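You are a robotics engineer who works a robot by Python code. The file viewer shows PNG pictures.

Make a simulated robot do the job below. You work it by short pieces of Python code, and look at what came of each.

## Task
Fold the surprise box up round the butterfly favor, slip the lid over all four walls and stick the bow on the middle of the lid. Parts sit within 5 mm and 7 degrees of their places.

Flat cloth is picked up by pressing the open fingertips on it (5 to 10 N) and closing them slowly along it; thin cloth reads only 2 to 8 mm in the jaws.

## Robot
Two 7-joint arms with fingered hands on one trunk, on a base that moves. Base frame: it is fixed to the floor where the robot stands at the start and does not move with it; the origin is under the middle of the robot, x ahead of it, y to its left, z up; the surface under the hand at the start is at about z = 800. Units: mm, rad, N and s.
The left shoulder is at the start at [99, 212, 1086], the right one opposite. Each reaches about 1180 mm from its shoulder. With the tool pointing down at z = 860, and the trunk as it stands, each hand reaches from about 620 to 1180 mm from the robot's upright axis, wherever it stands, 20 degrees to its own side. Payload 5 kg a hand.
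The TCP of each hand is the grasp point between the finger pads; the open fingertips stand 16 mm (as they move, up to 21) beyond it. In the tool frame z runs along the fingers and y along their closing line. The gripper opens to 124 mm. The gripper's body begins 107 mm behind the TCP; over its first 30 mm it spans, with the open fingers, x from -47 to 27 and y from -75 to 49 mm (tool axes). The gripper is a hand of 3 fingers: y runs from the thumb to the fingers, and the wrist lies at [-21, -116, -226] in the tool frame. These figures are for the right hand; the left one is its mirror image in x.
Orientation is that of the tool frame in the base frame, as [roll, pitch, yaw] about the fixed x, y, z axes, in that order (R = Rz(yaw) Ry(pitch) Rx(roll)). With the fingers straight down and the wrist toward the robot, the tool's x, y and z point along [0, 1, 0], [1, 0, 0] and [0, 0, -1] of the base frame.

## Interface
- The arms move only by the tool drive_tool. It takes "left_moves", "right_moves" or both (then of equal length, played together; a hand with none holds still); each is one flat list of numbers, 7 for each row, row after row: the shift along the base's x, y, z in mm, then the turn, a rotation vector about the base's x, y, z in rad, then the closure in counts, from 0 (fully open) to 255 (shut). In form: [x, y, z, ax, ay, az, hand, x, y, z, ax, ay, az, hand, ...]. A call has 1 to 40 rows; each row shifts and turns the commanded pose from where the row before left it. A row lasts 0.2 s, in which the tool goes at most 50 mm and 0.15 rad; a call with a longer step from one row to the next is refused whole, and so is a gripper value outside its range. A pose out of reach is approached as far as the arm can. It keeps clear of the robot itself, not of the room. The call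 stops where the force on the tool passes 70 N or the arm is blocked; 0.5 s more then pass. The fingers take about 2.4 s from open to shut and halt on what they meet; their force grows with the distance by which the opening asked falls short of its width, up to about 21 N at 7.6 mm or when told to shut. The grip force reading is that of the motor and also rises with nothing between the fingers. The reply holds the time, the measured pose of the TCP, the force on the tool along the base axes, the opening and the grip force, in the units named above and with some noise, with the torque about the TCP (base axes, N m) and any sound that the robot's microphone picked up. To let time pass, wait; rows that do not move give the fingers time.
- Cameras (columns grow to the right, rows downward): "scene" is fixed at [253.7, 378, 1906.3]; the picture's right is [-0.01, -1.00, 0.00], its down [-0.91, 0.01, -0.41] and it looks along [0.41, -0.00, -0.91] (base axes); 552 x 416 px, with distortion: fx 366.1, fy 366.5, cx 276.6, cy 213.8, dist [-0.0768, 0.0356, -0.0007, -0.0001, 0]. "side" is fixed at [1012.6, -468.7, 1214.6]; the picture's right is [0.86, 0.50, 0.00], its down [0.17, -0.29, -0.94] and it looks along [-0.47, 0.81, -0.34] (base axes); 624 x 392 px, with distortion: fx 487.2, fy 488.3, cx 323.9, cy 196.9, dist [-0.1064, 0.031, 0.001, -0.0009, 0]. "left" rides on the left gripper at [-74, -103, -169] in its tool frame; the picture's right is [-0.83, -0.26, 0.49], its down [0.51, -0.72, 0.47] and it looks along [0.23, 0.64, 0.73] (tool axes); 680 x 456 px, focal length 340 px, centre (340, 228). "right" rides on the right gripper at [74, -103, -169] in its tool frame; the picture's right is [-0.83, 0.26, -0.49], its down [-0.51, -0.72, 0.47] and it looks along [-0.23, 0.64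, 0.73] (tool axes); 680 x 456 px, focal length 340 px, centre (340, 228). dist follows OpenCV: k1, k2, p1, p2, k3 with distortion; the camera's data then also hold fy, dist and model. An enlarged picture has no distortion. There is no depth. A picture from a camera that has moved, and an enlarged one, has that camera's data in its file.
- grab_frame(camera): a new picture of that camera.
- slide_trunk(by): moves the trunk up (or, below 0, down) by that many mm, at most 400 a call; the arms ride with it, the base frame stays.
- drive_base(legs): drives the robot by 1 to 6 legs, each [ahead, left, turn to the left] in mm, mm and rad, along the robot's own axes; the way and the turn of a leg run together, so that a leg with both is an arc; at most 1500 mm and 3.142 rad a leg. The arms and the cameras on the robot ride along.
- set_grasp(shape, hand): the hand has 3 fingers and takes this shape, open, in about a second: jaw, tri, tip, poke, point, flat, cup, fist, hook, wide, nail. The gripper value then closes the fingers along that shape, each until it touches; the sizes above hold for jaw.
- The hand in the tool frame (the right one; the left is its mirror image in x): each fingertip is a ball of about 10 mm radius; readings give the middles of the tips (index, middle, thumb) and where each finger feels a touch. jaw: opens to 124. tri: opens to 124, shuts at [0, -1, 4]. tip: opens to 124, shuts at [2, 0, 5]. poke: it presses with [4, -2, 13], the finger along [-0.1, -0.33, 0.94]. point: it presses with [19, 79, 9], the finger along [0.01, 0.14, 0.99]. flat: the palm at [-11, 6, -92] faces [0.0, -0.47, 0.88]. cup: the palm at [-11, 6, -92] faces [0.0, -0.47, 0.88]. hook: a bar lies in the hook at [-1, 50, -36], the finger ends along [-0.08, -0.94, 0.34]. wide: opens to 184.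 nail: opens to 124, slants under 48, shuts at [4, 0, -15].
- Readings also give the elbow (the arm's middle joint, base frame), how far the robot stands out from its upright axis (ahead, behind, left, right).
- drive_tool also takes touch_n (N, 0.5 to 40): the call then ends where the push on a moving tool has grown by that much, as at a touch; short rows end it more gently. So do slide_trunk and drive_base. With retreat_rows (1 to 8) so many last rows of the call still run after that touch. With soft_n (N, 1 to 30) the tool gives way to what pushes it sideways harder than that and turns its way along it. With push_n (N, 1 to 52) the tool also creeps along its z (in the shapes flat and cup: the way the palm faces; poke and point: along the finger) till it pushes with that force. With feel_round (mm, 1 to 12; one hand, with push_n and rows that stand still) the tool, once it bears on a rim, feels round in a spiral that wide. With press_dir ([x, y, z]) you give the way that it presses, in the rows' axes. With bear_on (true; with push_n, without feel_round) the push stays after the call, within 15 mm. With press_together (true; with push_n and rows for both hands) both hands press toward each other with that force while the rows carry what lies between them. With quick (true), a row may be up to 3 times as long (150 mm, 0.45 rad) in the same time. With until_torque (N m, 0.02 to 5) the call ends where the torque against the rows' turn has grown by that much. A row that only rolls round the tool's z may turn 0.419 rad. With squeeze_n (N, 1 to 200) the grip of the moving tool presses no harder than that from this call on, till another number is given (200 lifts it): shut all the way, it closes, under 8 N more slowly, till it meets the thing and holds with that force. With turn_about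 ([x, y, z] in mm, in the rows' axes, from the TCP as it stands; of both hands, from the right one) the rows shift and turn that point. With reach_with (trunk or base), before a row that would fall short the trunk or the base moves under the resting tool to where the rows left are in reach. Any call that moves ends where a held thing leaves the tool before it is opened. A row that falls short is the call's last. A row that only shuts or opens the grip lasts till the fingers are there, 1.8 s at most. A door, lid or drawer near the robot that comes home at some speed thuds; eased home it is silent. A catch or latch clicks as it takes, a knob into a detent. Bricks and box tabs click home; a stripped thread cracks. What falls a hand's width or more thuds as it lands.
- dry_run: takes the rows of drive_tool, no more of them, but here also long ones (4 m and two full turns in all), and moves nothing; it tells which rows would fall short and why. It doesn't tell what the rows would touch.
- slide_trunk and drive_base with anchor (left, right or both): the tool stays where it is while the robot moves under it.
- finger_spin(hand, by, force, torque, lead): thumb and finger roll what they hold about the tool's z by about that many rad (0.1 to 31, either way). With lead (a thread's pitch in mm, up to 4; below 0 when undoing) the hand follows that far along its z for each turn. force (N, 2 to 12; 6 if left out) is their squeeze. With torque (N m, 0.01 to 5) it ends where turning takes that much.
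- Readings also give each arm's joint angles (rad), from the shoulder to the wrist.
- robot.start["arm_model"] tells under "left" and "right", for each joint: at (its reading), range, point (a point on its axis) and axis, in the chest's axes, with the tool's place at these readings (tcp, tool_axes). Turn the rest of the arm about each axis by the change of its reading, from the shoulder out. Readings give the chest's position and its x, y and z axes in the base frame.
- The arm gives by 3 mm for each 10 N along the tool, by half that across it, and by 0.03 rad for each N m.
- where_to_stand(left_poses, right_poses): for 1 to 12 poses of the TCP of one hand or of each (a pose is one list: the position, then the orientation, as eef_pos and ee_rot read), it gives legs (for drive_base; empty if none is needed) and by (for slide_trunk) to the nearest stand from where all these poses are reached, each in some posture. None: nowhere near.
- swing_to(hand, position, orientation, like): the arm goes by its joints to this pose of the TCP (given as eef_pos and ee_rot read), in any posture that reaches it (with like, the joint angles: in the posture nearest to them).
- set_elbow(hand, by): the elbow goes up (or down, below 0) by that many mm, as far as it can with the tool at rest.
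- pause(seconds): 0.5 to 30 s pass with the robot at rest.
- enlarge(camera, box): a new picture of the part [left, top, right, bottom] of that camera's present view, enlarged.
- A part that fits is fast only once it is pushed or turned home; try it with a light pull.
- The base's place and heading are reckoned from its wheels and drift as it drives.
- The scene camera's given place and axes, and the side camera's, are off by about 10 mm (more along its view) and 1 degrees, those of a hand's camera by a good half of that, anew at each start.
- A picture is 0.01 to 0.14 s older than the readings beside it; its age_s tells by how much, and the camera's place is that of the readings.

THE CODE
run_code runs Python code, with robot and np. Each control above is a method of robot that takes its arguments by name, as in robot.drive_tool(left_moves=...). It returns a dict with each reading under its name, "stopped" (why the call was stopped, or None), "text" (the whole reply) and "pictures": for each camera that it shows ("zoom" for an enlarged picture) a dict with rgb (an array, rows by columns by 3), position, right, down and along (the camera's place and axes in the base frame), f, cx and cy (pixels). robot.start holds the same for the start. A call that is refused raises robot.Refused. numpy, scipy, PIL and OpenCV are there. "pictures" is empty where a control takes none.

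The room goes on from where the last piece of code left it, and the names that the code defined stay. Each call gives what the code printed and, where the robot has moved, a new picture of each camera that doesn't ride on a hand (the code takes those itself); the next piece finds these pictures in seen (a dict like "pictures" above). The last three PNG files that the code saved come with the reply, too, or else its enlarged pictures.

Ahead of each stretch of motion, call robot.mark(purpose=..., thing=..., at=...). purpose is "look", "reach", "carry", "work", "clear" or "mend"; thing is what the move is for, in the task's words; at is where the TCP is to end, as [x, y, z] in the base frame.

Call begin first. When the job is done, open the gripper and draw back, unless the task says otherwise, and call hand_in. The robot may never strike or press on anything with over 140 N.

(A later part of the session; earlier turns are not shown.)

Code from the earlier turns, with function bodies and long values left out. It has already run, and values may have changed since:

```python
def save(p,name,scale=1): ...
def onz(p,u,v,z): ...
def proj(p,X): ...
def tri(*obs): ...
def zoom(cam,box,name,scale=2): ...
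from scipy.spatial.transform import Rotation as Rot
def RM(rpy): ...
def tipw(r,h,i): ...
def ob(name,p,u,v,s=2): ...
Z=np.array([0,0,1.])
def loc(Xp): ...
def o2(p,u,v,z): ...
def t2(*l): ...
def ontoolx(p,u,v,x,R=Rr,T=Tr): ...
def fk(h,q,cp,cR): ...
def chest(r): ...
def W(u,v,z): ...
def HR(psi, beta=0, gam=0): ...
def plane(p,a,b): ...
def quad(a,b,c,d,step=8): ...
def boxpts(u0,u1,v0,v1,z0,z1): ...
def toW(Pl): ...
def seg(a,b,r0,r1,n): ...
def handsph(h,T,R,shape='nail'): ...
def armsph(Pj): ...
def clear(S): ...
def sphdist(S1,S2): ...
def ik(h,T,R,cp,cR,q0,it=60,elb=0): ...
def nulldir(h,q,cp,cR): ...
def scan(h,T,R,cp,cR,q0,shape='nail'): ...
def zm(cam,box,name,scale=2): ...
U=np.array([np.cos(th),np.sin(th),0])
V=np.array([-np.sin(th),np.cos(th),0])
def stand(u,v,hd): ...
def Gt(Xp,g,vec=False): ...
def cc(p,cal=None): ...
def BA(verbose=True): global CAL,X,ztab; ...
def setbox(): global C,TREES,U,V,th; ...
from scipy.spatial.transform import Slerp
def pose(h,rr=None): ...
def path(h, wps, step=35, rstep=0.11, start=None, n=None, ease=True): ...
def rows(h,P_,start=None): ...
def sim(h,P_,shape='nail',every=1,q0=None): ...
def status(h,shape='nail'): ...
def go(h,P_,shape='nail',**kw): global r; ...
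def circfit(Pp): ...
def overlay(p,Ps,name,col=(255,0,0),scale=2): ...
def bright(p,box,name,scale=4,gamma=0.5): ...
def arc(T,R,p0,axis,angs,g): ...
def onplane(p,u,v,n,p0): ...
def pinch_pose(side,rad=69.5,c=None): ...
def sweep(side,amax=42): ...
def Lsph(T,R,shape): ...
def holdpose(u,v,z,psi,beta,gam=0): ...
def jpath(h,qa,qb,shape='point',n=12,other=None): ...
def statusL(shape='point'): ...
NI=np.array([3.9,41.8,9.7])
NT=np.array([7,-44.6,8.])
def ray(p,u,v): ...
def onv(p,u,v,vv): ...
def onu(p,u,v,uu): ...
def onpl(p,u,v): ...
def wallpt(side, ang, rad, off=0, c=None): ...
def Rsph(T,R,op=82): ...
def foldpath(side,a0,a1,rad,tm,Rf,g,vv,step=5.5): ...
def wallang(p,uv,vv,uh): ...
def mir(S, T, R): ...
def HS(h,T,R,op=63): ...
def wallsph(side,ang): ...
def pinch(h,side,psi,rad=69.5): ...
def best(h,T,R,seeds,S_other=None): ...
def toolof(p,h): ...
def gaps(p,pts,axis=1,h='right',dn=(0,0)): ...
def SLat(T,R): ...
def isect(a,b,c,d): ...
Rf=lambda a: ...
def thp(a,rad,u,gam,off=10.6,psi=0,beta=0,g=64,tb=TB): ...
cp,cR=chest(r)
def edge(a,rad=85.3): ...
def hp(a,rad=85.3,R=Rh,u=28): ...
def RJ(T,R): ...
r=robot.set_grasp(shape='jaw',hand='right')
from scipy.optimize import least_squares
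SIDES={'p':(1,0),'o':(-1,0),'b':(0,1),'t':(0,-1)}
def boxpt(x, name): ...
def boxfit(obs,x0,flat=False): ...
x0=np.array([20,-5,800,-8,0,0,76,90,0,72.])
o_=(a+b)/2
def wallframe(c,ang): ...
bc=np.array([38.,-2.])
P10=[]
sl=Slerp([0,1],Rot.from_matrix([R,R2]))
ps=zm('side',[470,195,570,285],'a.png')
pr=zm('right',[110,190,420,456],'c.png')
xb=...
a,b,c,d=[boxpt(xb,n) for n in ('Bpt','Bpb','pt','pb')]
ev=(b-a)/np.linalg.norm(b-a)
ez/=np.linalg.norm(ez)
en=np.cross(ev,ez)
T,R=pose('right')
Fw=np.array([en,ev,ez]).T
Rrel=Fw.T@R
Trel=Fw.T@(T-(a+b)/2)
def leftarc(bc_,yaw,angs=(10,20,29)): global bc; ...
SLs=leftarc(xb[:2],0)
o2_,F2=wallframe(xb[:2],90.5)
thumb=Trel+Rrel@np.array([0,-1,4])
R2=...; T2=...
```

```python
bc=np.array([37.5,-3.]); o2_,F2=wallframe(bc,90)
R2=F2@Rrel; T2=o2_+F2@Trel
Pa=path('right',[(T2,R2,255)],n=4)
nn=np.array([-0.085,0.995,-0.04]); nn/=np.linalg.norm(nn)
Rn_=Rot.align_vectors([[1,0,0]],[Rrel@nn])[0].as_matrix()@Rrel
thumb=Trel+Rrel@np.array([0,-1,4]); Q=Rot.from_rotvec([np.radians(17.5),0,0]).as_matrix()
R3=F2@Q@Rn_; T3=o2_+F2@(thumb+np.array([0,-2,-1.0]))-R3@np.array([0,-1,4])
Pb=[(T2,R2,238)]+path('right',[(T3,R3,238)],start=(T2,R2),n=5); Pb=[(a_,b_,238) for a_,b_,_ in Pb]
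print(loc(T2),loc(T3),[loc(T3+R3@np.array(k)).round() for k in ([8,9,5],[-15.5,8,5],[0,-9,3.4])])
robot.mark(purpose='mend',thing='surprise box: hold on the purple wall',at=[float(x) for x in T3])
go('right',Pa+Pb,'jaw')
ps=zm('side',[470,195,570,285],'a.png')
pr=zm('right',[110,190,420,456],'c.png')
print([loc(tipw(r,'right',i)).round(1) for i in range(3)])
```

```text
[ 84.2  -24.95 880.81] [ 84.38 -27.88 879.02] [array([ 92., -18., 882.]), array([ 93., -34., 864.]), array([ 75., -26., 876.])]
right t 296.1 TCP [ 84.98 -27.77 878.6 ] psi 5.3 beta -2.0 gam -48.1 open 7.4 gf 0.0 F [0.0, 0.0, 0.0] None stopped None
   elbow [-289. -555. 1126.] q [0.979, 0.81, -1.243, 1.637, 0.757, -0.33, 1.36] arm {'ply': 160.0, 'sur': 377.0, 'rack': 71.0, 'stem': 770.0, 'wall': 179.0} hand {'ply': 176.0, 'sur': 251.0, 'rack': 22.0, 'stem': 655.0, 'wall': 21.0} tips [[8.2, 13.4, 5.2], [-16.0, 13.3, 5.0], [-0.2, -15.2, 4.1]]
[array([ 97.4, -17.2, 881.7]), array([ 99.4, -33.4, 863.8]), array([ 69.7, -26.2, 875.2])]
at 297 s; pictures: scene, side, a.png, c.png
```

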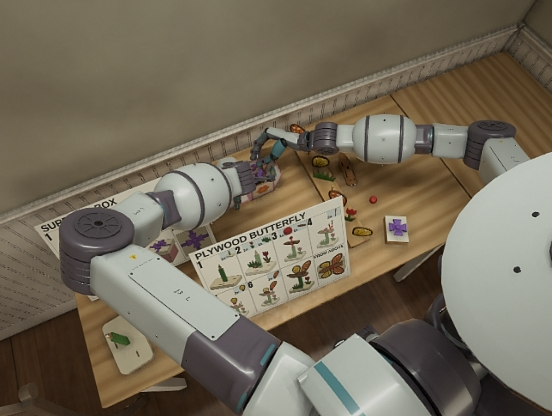

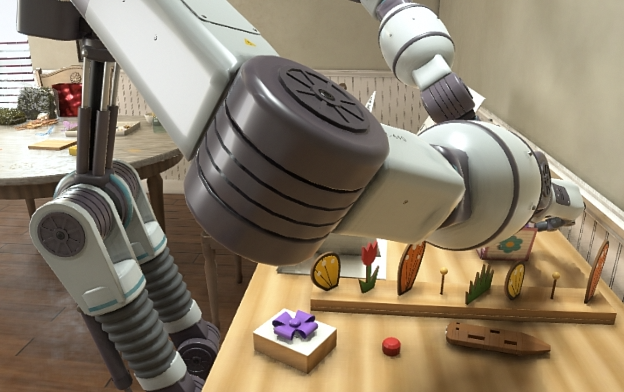

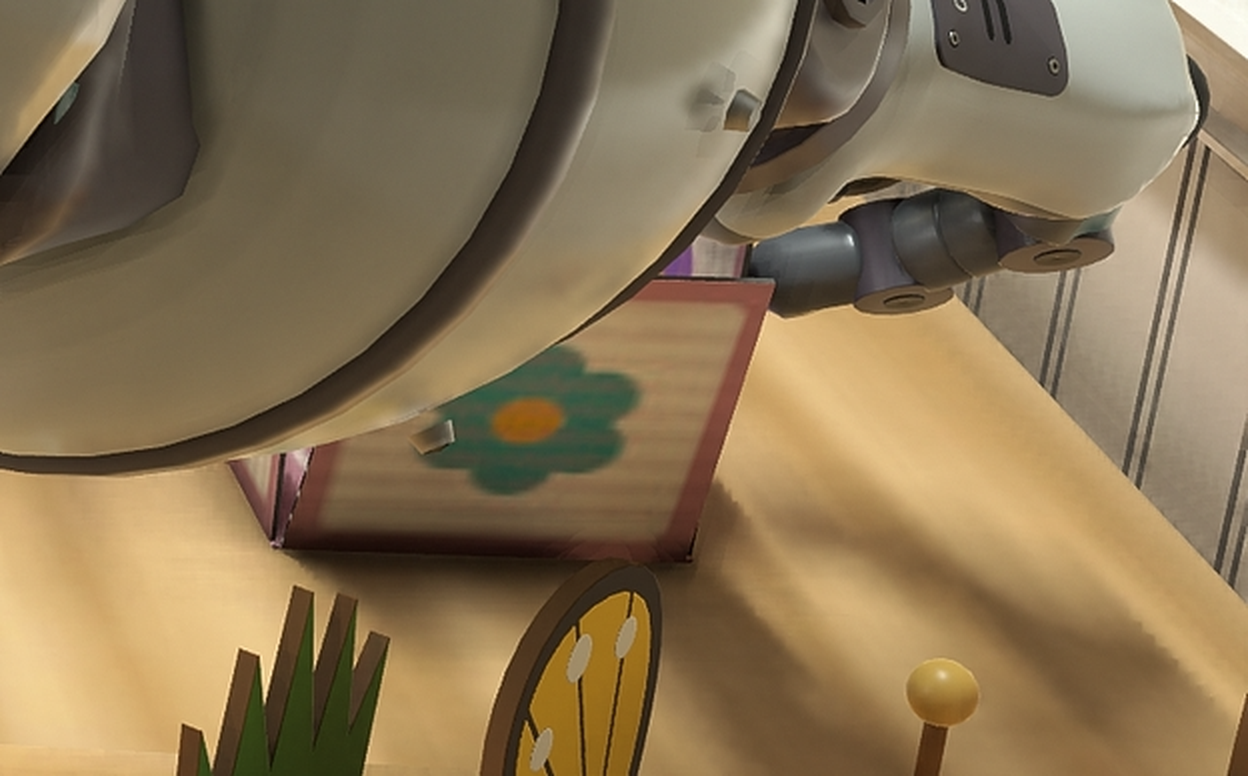

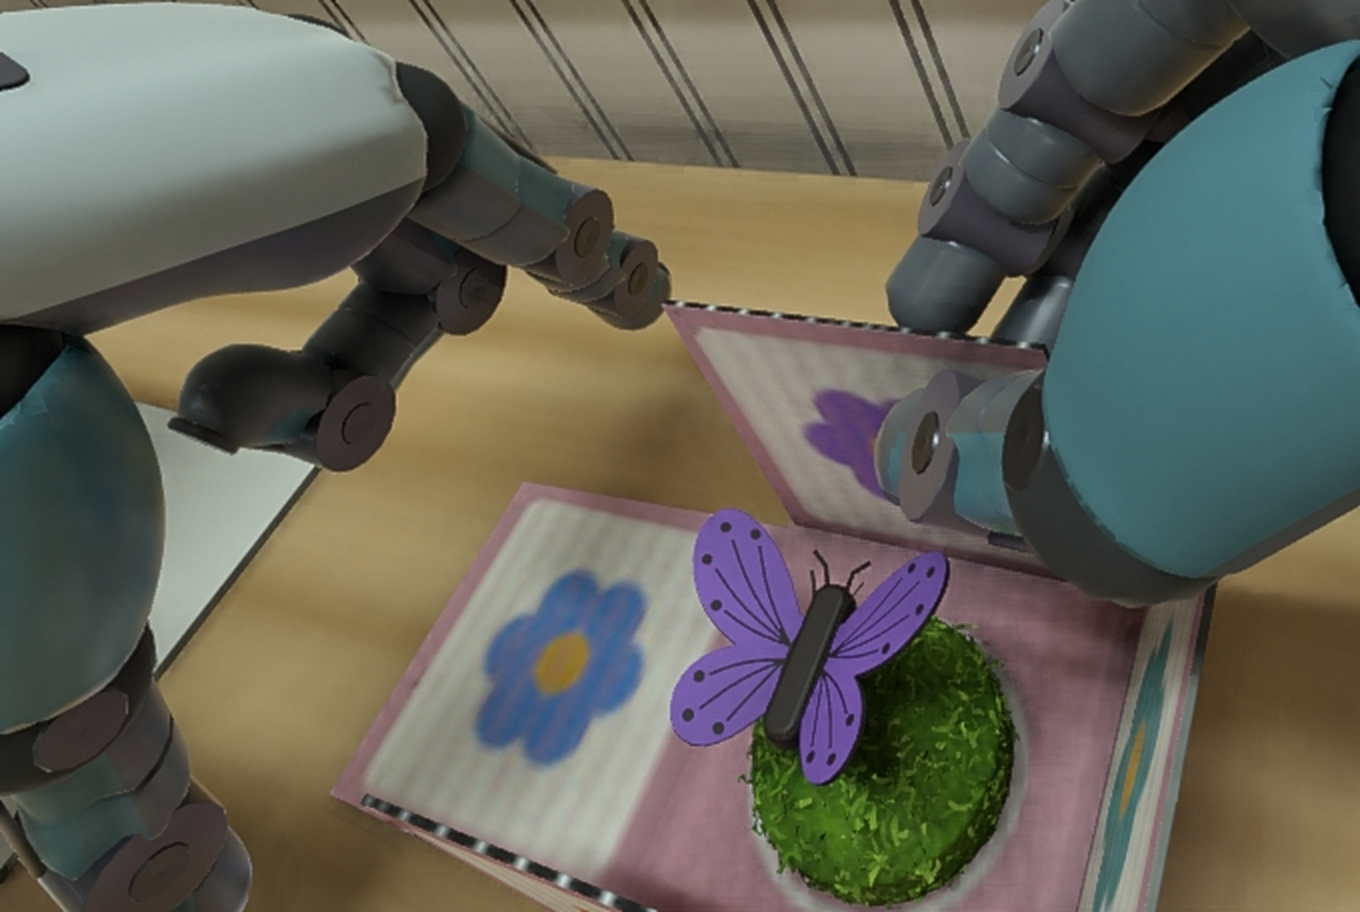

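```python
xb=boxfit([(ps,{'Bot':(276,545),'Bpt':(692,560),'tp':(774,283)}),(pr,{'pb':(664,303),'pt':(1046,348),'Bpb':(793,524),'bp':(524,483),'bo':(331,793),'ob':(364,801)})],np.array([35,-3,800,0,0,0,90,90,0,69.]),flat=True)
print([loc(boxpt(xb,n)).round(1) for n in ('Bpt','Bpb','pt','pb','bp','bo')])
```

```text
fit u 34.2 v -2.9 z 800.0 yaw 1.6 roll 0.0 pitch 0.0 | purple 87.6 orange 89.2 blue 1.1 teal 68.3 rms 0.40
[array([ 80.1, -46.4, 800.5]), array([ 77.7,  43. , 800.6]), array([ 83.6, -42.4, 885.9]), array([ 81.4,  39.1, 886. ]), array([ 71.4, 128.3, 802.3]), array([-10.1, 126.1, 802.4])]
at 297 s; pictures: none, as the robot has not moved
```

```python
T,R=pose('right')
robot.mark(purpose='reach',thing='purple wall, to hold the box',at=[float(x) for x in T])
go('right',[(T,R,255),(T-Z*0.4,R,255),(T-Z*0.8,R,255)],'jaw')
ps=zm('side',[470,195,570,285],'a.png')
pl=zm('left',[280,20,660,420],'b.png')
pr=zm('right',[110,190,420,456],'c.png')
```

```text
right t 298.2 TCP [ 84.7  -27.42 878.  ] psi 5.3 beta -2.0 gam -48.1 open 0.0 gf 7.2 F [0.5, -0.4, -0.4] None stopped None
   elbow [-292. -551. 1123.] q [0.977, 0.806, -1.241, 1.635, 0.756, -0.332, 1.361] arm {'ply': 158.0, 'sur': 375.0, 'rack': 70.0, 'stem': 768.0, 'wall': 179.0} hand {'ply': 176.0, 'sur': 250.0, 'rack': 22.0, 'stem': 654.0, 'wall': 21.0} tips [[10.3, 9.4, 6.1], [-16.4, 7.6, 6.0], [-0.1, -8.7, 3.1]]
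   ['right_touch: [[8.7, 1.3, 5.0], [-15.1, -0.1, 3.6], [0.1, -0.7, 3.1]]']
at 300 s; pictures: scene, side, a.png, b.png, c.png
```

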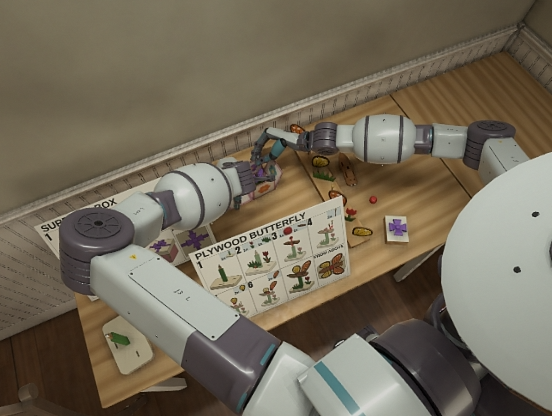

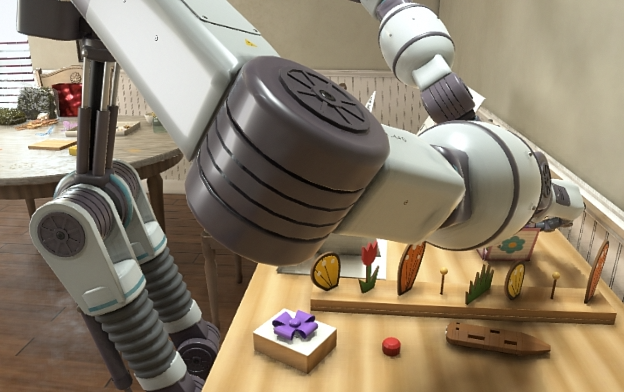

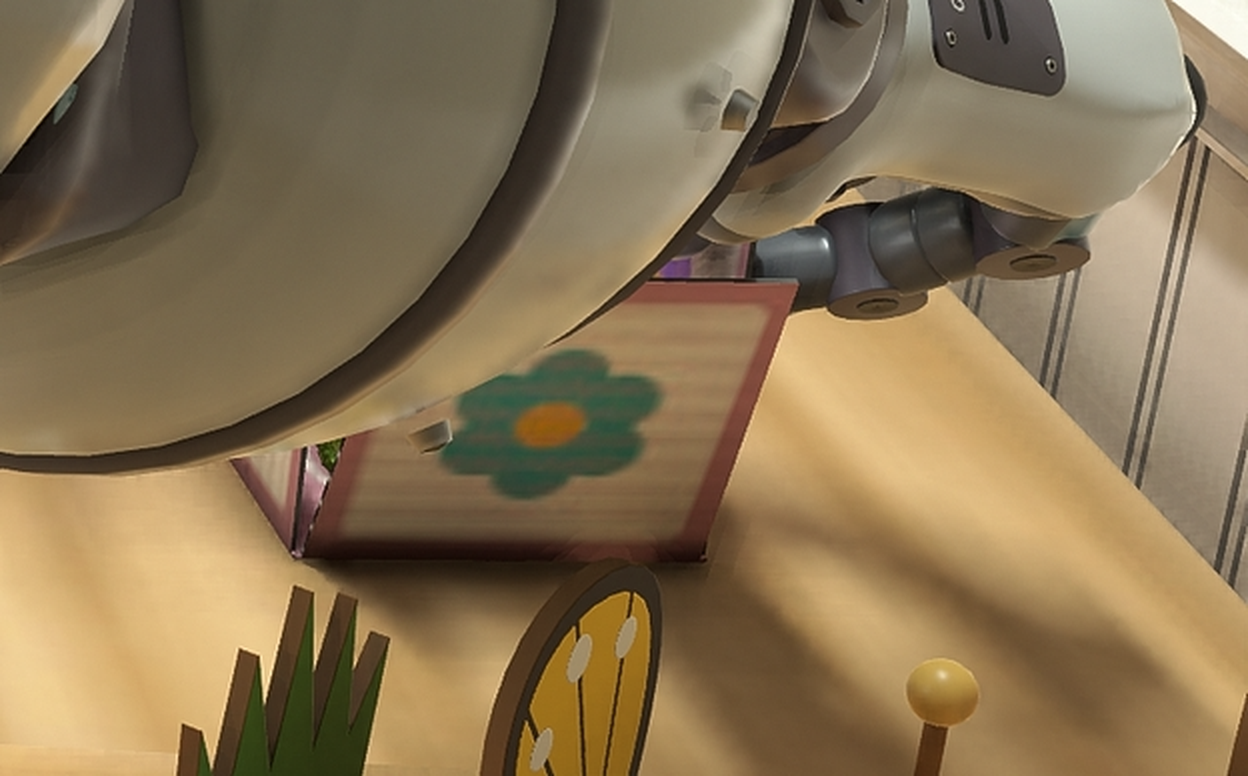

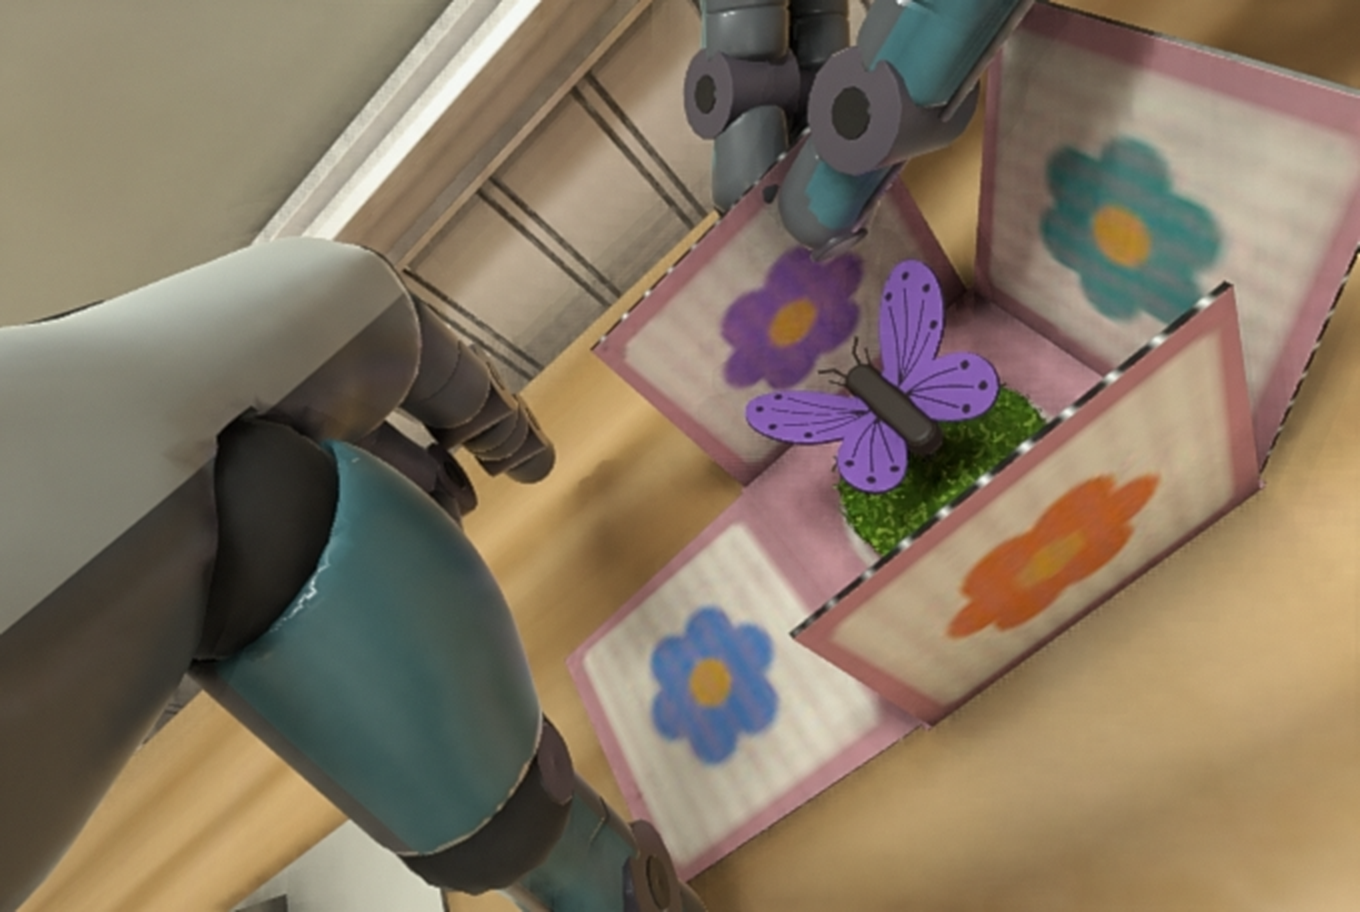

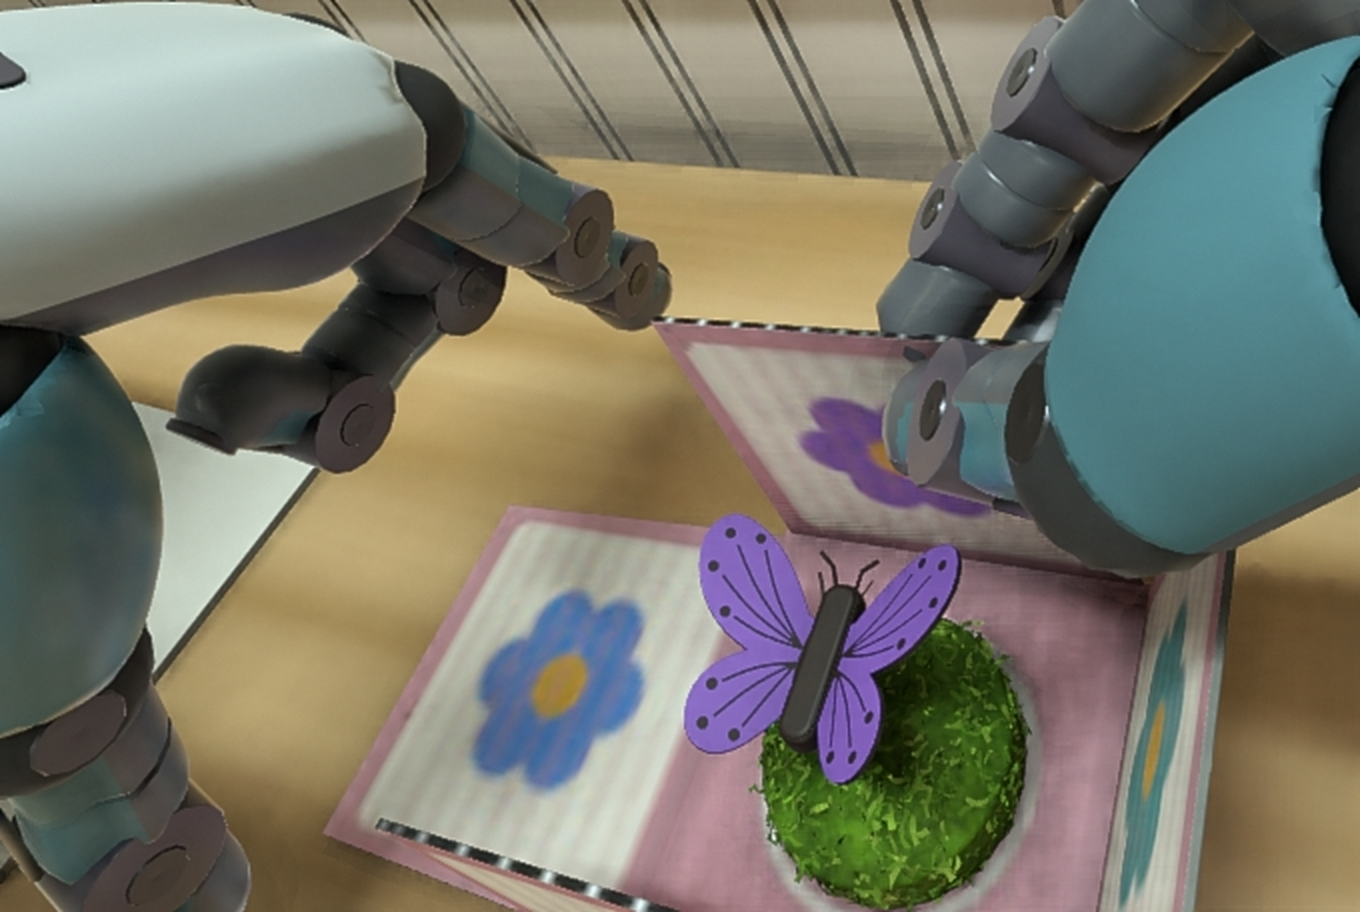

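```python
oS={'Bot':(297,555),'Bpt':(706,559),'tp':(797,282)}
oR={'pb':(654,319),'Bpb':(790,532),'bp':(510,507),'bo':(325,833),'ob':(378,823)}
oL={'pb':(594,347),'Bpb':(742,491),'bp':(566,662),'Bob':(927,728),'ob':(792,634),'ot':(1229,285),'Bot':(1265,486),'Bpt':(972,287)}
xb=boxfit([(ps,oS),(pr,oR)],np.array([35,-3,800,4,0,0,90,89.3,0,68.5]))
print([loc(boxpt(xb,n)).round(1) for n in ('Bpt','Bpb','Bot','Bob','bp','bo')])
xl=boxfit([(pl,oL)],np.array([35,-3,800,4,0,0,90,89.3,0,68.5]))
print([loc(boxpt(xl,n)).round(1) for n in ('Bpt','Bpb','Bot','Bob','bp','bo')])
xa=boxfit([(ps,oS),(pr,oR),(pl,oL)],np.array([35,-3,800,4,0,0,90,89.3,0,68.5]))
print([loc(boxpt(xa,n)).round(1) for n in ('Bpt','Bpb','Bot','Bob','bp','bo')])
```

```text
fit u 34.7 v -6.7 z 799.9 yaw 4.7 roll -0.1 pitch 0.3 | purple 89.0 orange 89.3 blue 0.6 teal 69.4 rms 0.33
[array([ 82.9, -47.5, 800.2]), array([ 75.5,  41.6, 800.2]), array([ -6.2, -54.9, 800.8]), array([-13.6,  34.2, 800.7]), array([ 64.5, 126.4, 801. ]), array([-16.7, 119.7, 801.5])]
fit u 34.2 v -5.1 z 803.9 yaw 4.3 roll 0.6 pitch -0.9 | purple 88.9 orange 91.2 blue -1.1 teal 68.5 rms 0.30
[array([ 82.2, -46.3, 804.9]), array([ 75.4,  42.8, 805.7]), array([ -7. , -53. , 803.3]), array([-13.7,  36.1, 804.2]), array([ 65.1, 127.8, 804.9]), array([-16.2, 121.7, 803.4])]
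fit u 35.2 v -5.6 z 800.7 yaw 4.7 roll 0.5 pitch -0.3 | purple 88.5 orange 90.2 blue -0.6 teal 68.8 rms 0.93
[array([ 83.4, -46.5, 801.1]), array([ 76.1,  42.6, 801.9]), array([ -5.7, -53.8, 800.7]), array([-13. ,  35.3, 801.4]), array([ 65.2, 127.5, 801.7]), array([-16. , 120.9, 801.3])]
at 300 s; pictures: none, as the robot has not moved
```

```python
def bframe(x):
    y=np.radians(x[3]); return W(x[0],x[1],800),U*np.cos(y)+V*np.sin(y),-U*np.sin(y)+V*np.cos(y)
def pinchB(x,rad=70.5):
    o,eu,ev=bframe(x); Rq=HR(x[3]-4,0,-9)
    T0=o+ev*(44.7+rad)-Rq@np.array([-1.5,-1.0,9.0]); return T0,Rq,o+ev*44.7+Z*0.5,eu
SRn=RJ(*pose('right'))+armsph(fk('right',r['right_joint angles'],*chest(r))[2]); cp,cR=chest(r)
T0,Rq,p0,ax=pinchB(xb); qL=np.array(r['left_joint angles'])
for T,R,g in [(T0+Z*12,Rq,124),(T0,Rq,124)]+arc(T0,Rq,p0,ax,[10,20,26,29],132):
    qL,ok=ik('left',T,R,cp,cR,qL); Pj=fk('left',qL,cp,cR)[2]; Sh=HS('left',T,R,75); Sa=armsph(Pj)
    print(loc(T).round(),ok,loc(Pj[3]).round(),'arm',min(clear(Sa).values()),'hand',min(clear(Sh).values()),'right',round(sphdist(Sh+Sa,SRn)),qL.round(2))
```

```text
[ 26. 108. 821.] True [-263.  399. 1316.] arm 32.0 hand 67.0 right 86 [ 1.69  0.47 -2.2   1.71  0.58 -0.97  1.61]
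[ 26. 108. 809.] True [-262.  396. 1307.] arm 27.0 hand 66.0 right 85 [ 1.68  0.46 -2.2   1.69  0.56 -0.96  1.62]
[ 26. 106. 821.] True [-239.  359. 1322.] arm 41.0 hand 80.0 right 70 [ 1.71  0.37 -2.24  1.68  0.63 -1.11  1.56]
[ 27. 101. 833.] True [-220.  317. 1331.] arm 51.0 hand 85.0 right 55 [ 1.73  0.27 -2.27  1.65  0.69 -1.26  1.5 ]
[ 27.  97. 839.] True [-210.  290. 1333.] arm 55.0 hand 89.0 right 36 [ 1.74  0.21 -2.29  1.62  0.73 -1.34  1.46]
[ 27.  95. 842.] True [-206.  276. 1333.] arm 57.0 hand 91.0 right 25 [ 1.74  0.18 -2.3   1.6   0.75 -1.38  1.44]
at 300 s; pictures: none, as the robot has not moved
```

```python
Th=T0+Z*11
PL=path('left',[(T0+Z*24,Rq,110),(Th+Z*2,Rq,136)],step=8)+[(Th+Z*1,Rq,136),(Th,Rq,124),(Th,Rq,124)]
print([g for _,_,g in PL])
robot.mark(purpose='reach',thing='blue wall of the surprise box',at=[float(x) for x in T0])
go('left',PL)
pl=zm('left',[140,170,440,420],'b.png')
pr=zm('right',[130,290,330,456],'c.png')
print(r['left_fingertips'])
```

```text
[13, 30, 49, 69, 90, 109, 124, 136, 136, 124, 124]
left t 302.6 TCP [ 25.74 108.95 821.5 ] psi 0.8 beta 0.1 gam -8.9 open 63.9 gf 0.0 F [-0.9, 0.1, -0.8] None stopped None
   elbow [-268.  406. 1308.] q [1.676, 0.48, -2.168, 1.709, 0.572, -0.981, 1.59] arm {'ply': 29.0, 'sur': 83.0, 'rack': 252.0, 'stem': 284.0, 'wall': 250.0} hand {'ply': 74.0, 'sur': 66.0, 'rack': 179.0, 'stem': 444.0, 'wall': 102.0} tips [[-0.6, 41.4, -0.5], [12.4, -4.5, -57.1], [0.3, -42.5, -3.3]]
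   ['right_touch: [[9.2, 0.9, 4.8], [-14.6, -0.1, 3.8], [-1.1, -1.0, 3.5]]']
[[-0.6, 41.4, -0.5], [12.4, -4.5, -57.1], [0.3, -42.5, -3.3]]
at 303 s; pictures: scene, side, b.png, c.png
```

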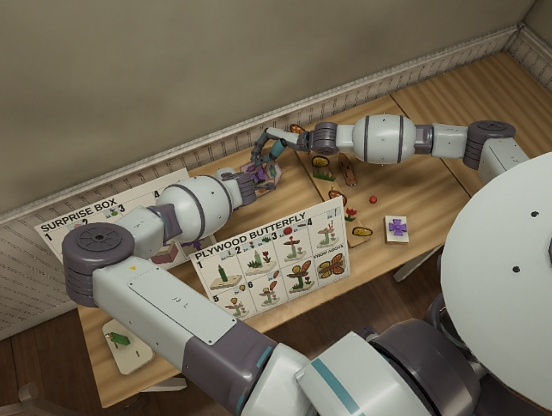

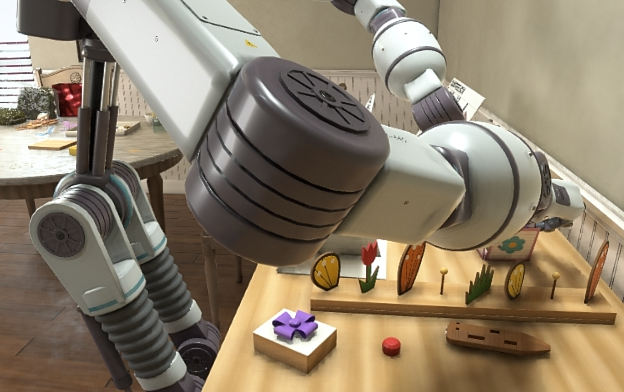

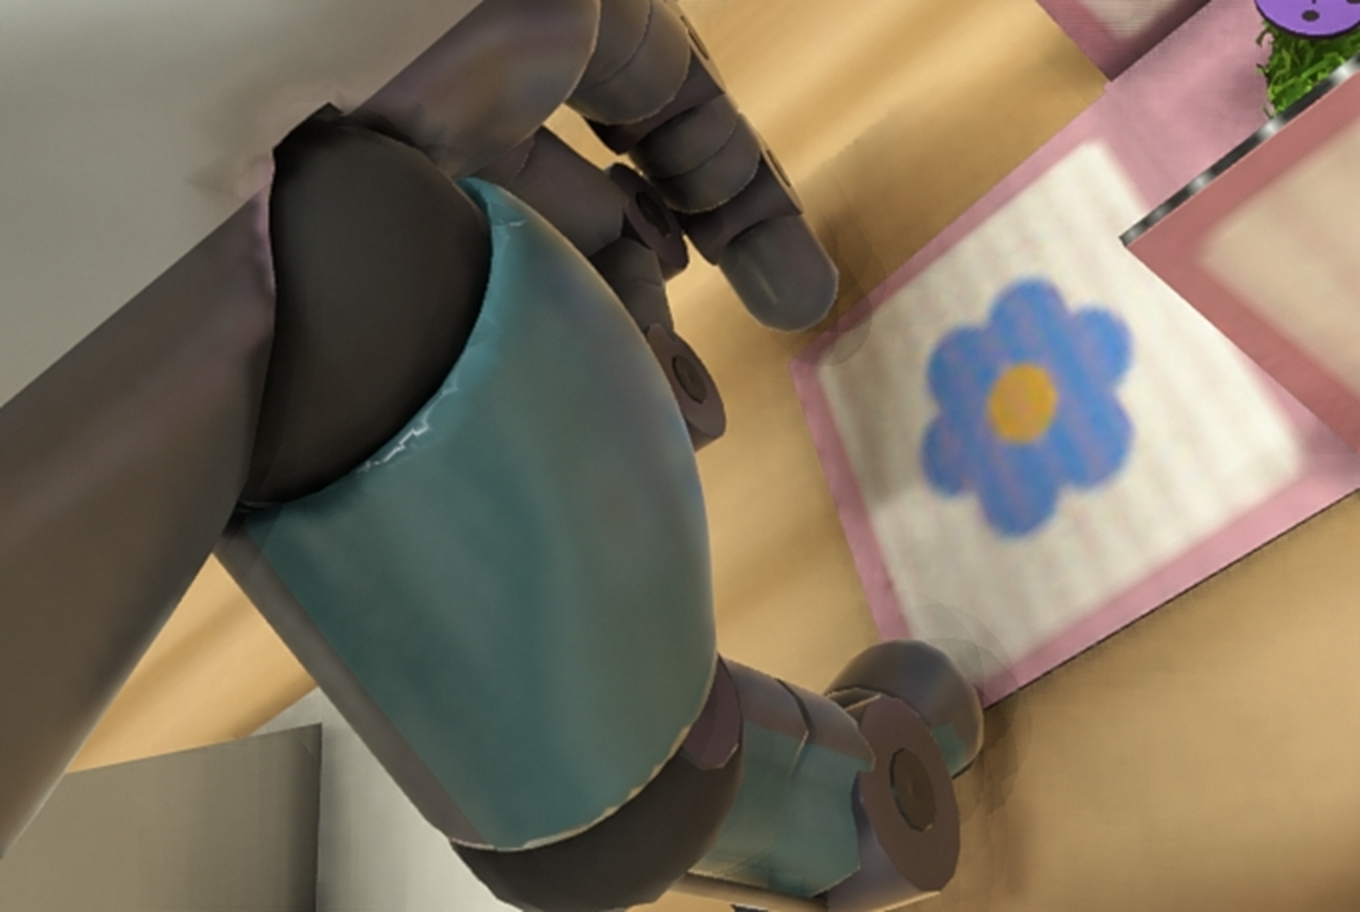

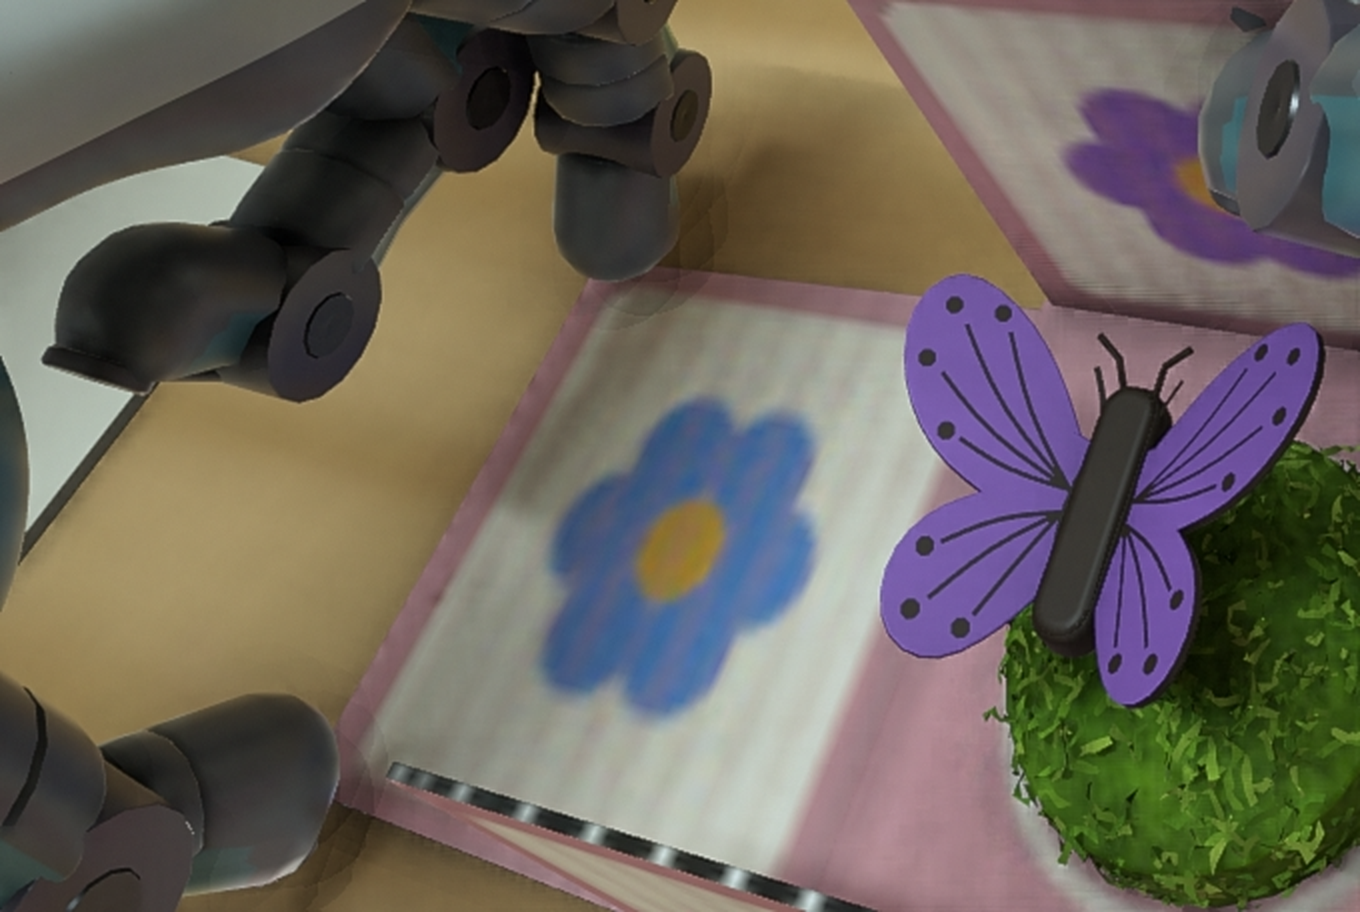

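```python
cpL=(791,367); coL=isect((791,367),(880,638),(1358,490),(990,706)); cpR=isect((660,267),(900,293),(588,280),(345,715)); coR=isect((588,280),(345,715),(345,803),(610,908))
print(np.round(coL),np.round(cpR),np.round(coR))
o,eu,ev=bframe(xb)
def bl(X): d=np.array(X)-o; return np.array([d@eu,d@ev,X[2]]).round(1)
for nm,a,b in (('corner p',cpL,cpR),('corner o',coL,coR),('hinge p',(1108,90),(1045,305)),('index',(790,285),(614,222)),('thumb',(905,715),(262,772)),('orange top',(1122,240),(390,770))):
    X,res=t2((pl,*a),(pr,*b)); print(nm,bl(X),res)
for i in (0,2):
    X=tipw(r,'left',i); print('tip',i,bl(X),'L px',(proj(cc(pl),X)*2).round(),'R px',(proj(cc(pr),X)*2).round(),'r px',2*10*pl['f']/np.linalg.norm(X-pl['position']),2*10*pr['f']/np.linalg.norm(X-pr['position']))
T,R=pose('left'); m=np.array([-1,1,1]); print('nails',bl(T+R@(NI*m)),bl(T+R@(NT*m)))
for p,a,b in ((pl,cpL,coL),(pr,cpR,coR)): print(bl(o2(p,*a,801.2)),bl(o2(p,*b,801.2)))
gaps(pl,[cpL,(1100,100),coL,(1358,490)],axis=0,h='left')
```

```text
[917. 749.] [599. 260.] [305. 787.]
corner p [ 40.8 129.8 803.7] [1.6 1.6]
corner o [-39.4 132.2 801.8] [2.1 2.1]
hinge p [ 44.8  45.  802.7] [1.6 1.6]
index [ 38.4 111.  824.9] [1.8 1.8]
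thumb [-41.4 120.6 821.6] [1.4 1.4]
orange top [-44.3  40.9 888.1] [1.5 1.5]
tip 0 [ 41.9 112.5 821.8] L px [799. 284.] R px [622. 202.] r px 52.92453181792767 57.58392664218025
tip 2 [-41.7 118.7 824.9] L px [911. 712.] R px [250. 759.] r px 64.63138653865376 60.186529696156946
nails [ 42.2 110.8 811.2] [-44.2 113.4 812.6]
[ 44.5 132.9 801.2] [-37.4 134.4 801.2]
[ 40.6 130.3 801.2] [-40.7 130.5 801.2]
card z 802.2 index gap -1.79 thumb gap 5.06 nail heights 9.8 11.1 from outer edge 22.2 edge yaw 3.7
at 303 s; pictures: none, as the robot has not moved
```

```python
T,R=pose('left'); dT=eu*3.3+ev*5.5
Tn=T+dT; Tn[2]=813.8
go('left',[(T+dT*0.6-Z*2,Rq,124),(T+dT-Z*5,Rq,124),(Tn,Rq,124)],touch_n=2.5)
pl=zm('left',[140,170,440,420],'b.png')
pr=zm('right',[130,290,330,456],'c.png')
```

```text
left t 303.5 TCP [ 27.74 113.65 812.5 ] psi 0.8 beta 0.1 gam -8.9 open 63.9 gf 0.1 F [-0.1, -0.1, 0.1] None stopped None
   elbow [-265.  401. 1305.] q [1.669, 0.476, -2.182, 1.688, 0.567, -0.958, 1.593] arm {'ply': 27.0, 'sur': 77.0, 'rack': 253.0, 'stem': 282.0, 'wall': 248.0} hand {'ply': 77.0, 'sur': 60.0, 'rack': 182.0, 'stem': 439.0, 'wall': 100.0} tips [[-0.6, 41.4, -0.5], [12.4, -4.5, -57.1], [0.2, -42.8, -3.0]]
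   ['right_touch: [[8.6, 1.4, 4.7], [-15.5, 0.2, 4.4], [-0.9, -0.9, 3.1]]']
at 304 s; pictures: scene, side, b.png, c.png
```

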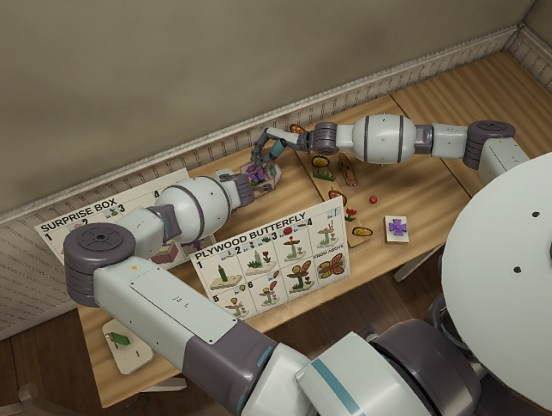

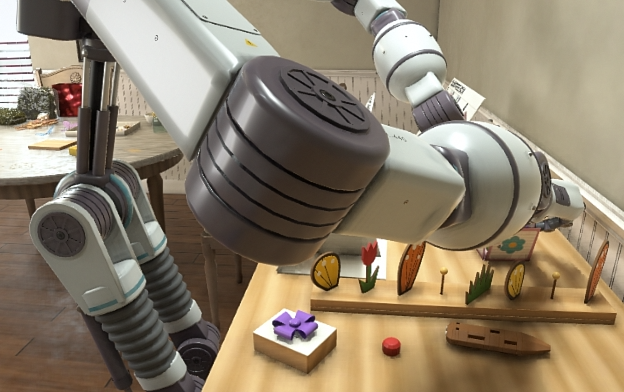

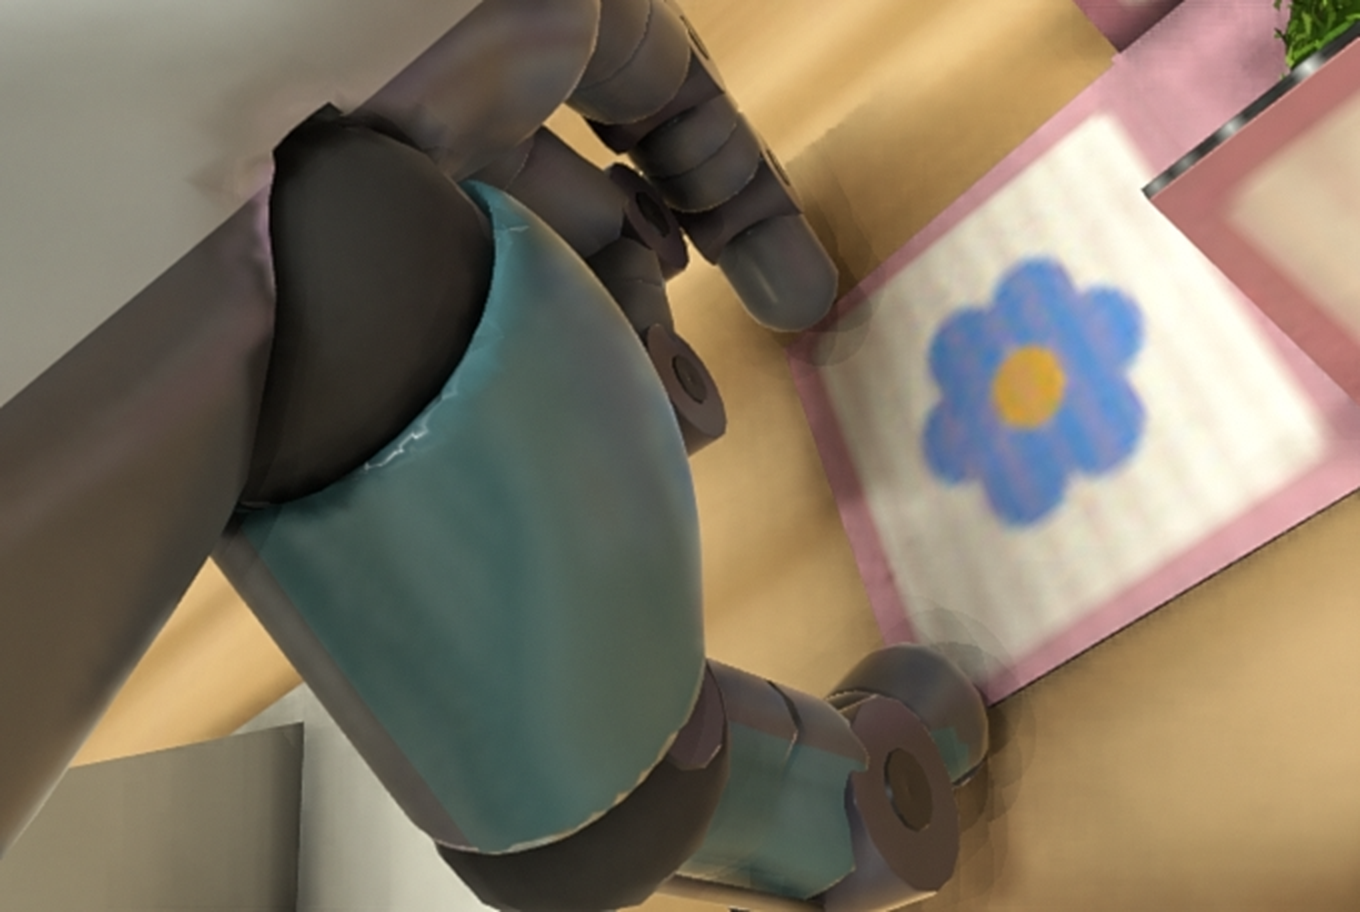

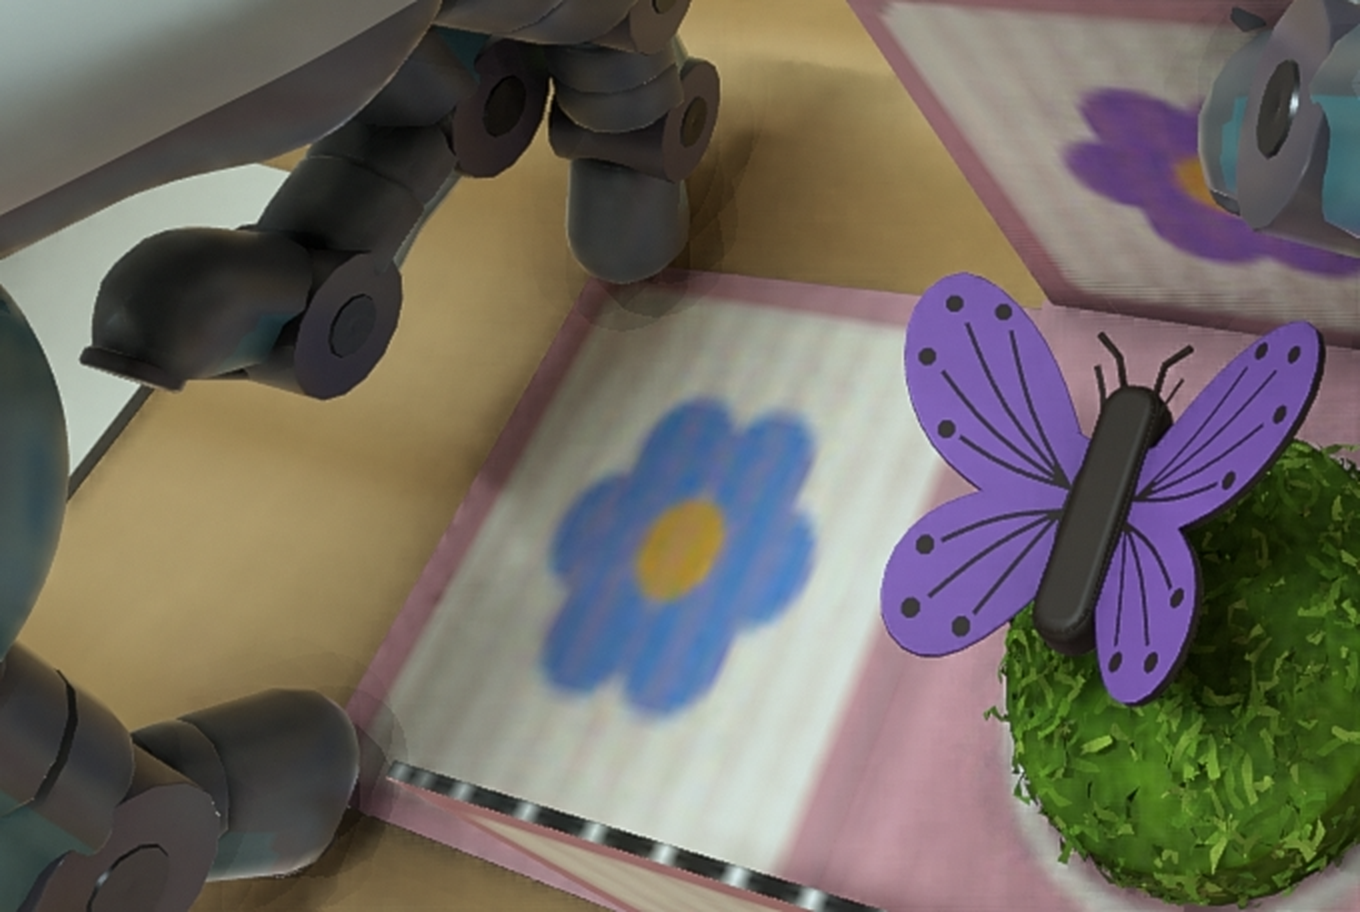

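```python
coL=isect((787,348),(887,645),(1358,490),(992,704)); print(np.round(coL))
gaps(pl,[(787,348),(1112,66),coL,(1358,490)],axis=0,h='left')
T,R=toolof(pl,'left'); print(bl(T),'nails',bl(T+R@(NI*m)),bl(T+R@(NT*m)))
for uv in ((787,348),(1112,66),coL,(1358,490)): print(bl(o2(pl,*uv,801.2)),bl(o2(pl,*uv,802.2)))
for nm,a,b in (('index',(790,285),(626,226)),('thumb',(910,718),(284,768))):
    X,res=t2((pl,*a),(pr,*b)); print(nm,bl(X),res)
X,res=t2((pl,787,348),(pr,*cpR)); print(bl(X)); X,res=t2((pl,*coL),(pr,*coR)); print(bl(X))
```

```text
[921. 746.]
card z 802.8 index gap 2.26 thumb gap 1.56 nail heights 0.0 1.4 from outer edge 15.4 edge yaw 4.0
[  5.1 119.8 811.9] nails [ 46.6 114.6 801.7] [-39.8 117.3 803. ]
[ 45.3 131.2 801.2] [ 44.4 130.6 802.2]
[ 47.8  46.4 801.2] [ 46.9  46.3 802.2]
[-37.  132.3 801.2] [-37.4 131.7 802.2]
[-40.7  53.1 801.2] [-41.1  52.9 802.2]
index [ 40.8 114.7 817.8] [1.5 1.5]
thumb [-40.  121.9 816.9] [1.3 1.3]
[ 39.2 126.7 806.6]
[-40.  128.4 805.3]
at 304 s; pictures: none, as the robot has not moved
```

```python
T,R=pose('left')
go('left',[(T-eu*0.3-Z*k,Rq,124) for k in (1.2,2.4,3.4,4.4,5.4,6.4)],touch_n=2.5)
pl=zm('left',[140,170,440,420],'b.png')
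pr=zm('right',[130,290,330,456],'c.png')
```

```text
left t 304.6 TCP [ 27.17 113.36 811.7 ] psi 0.7 beta -0.2 gam -9.2 open 63.7 gf 0.0 F [0.0, -0.2, 0.6] None stopped stopped in row 3 (left hand): the force on the tool changed by as much as was asked; the commanded pose now lies on the row's line, as far along as the tool got
   elbow [-265.  404. 1303.] q [1.665, 0.475, -2.18, 1.688, 0.555, -0.967, 1.597] arm {'ply': 26.0, 'sur': 77.0, 'rack': 251.0, 'stem': 280.0, 'wall': 249.0} hand {'ply': 75.0, 'sur': 61.0, 'rack': 180.0, 'stem': 440.0, 'wall': 101.0} tips [[0.3, 42.3, -2.4], [12.4, -4.5, -57.1], [0.2, -42.8, -3.0]]
   ['left_touch: [[-3.6, 43.7, 9.9], -, -]', 'right_touch: [[8.1, 1.5, 3.3], [-15.0, -0.3, 3.8], [-1.1, -0.7, 4.1]]', "stopped in row 3 (left hand): the force on the tool changed by as much as was asked; the commanded pose now lies on the row's line, as far along as the tool got"]
at 305 s; pictures: scene, side, b.png, c.png
```

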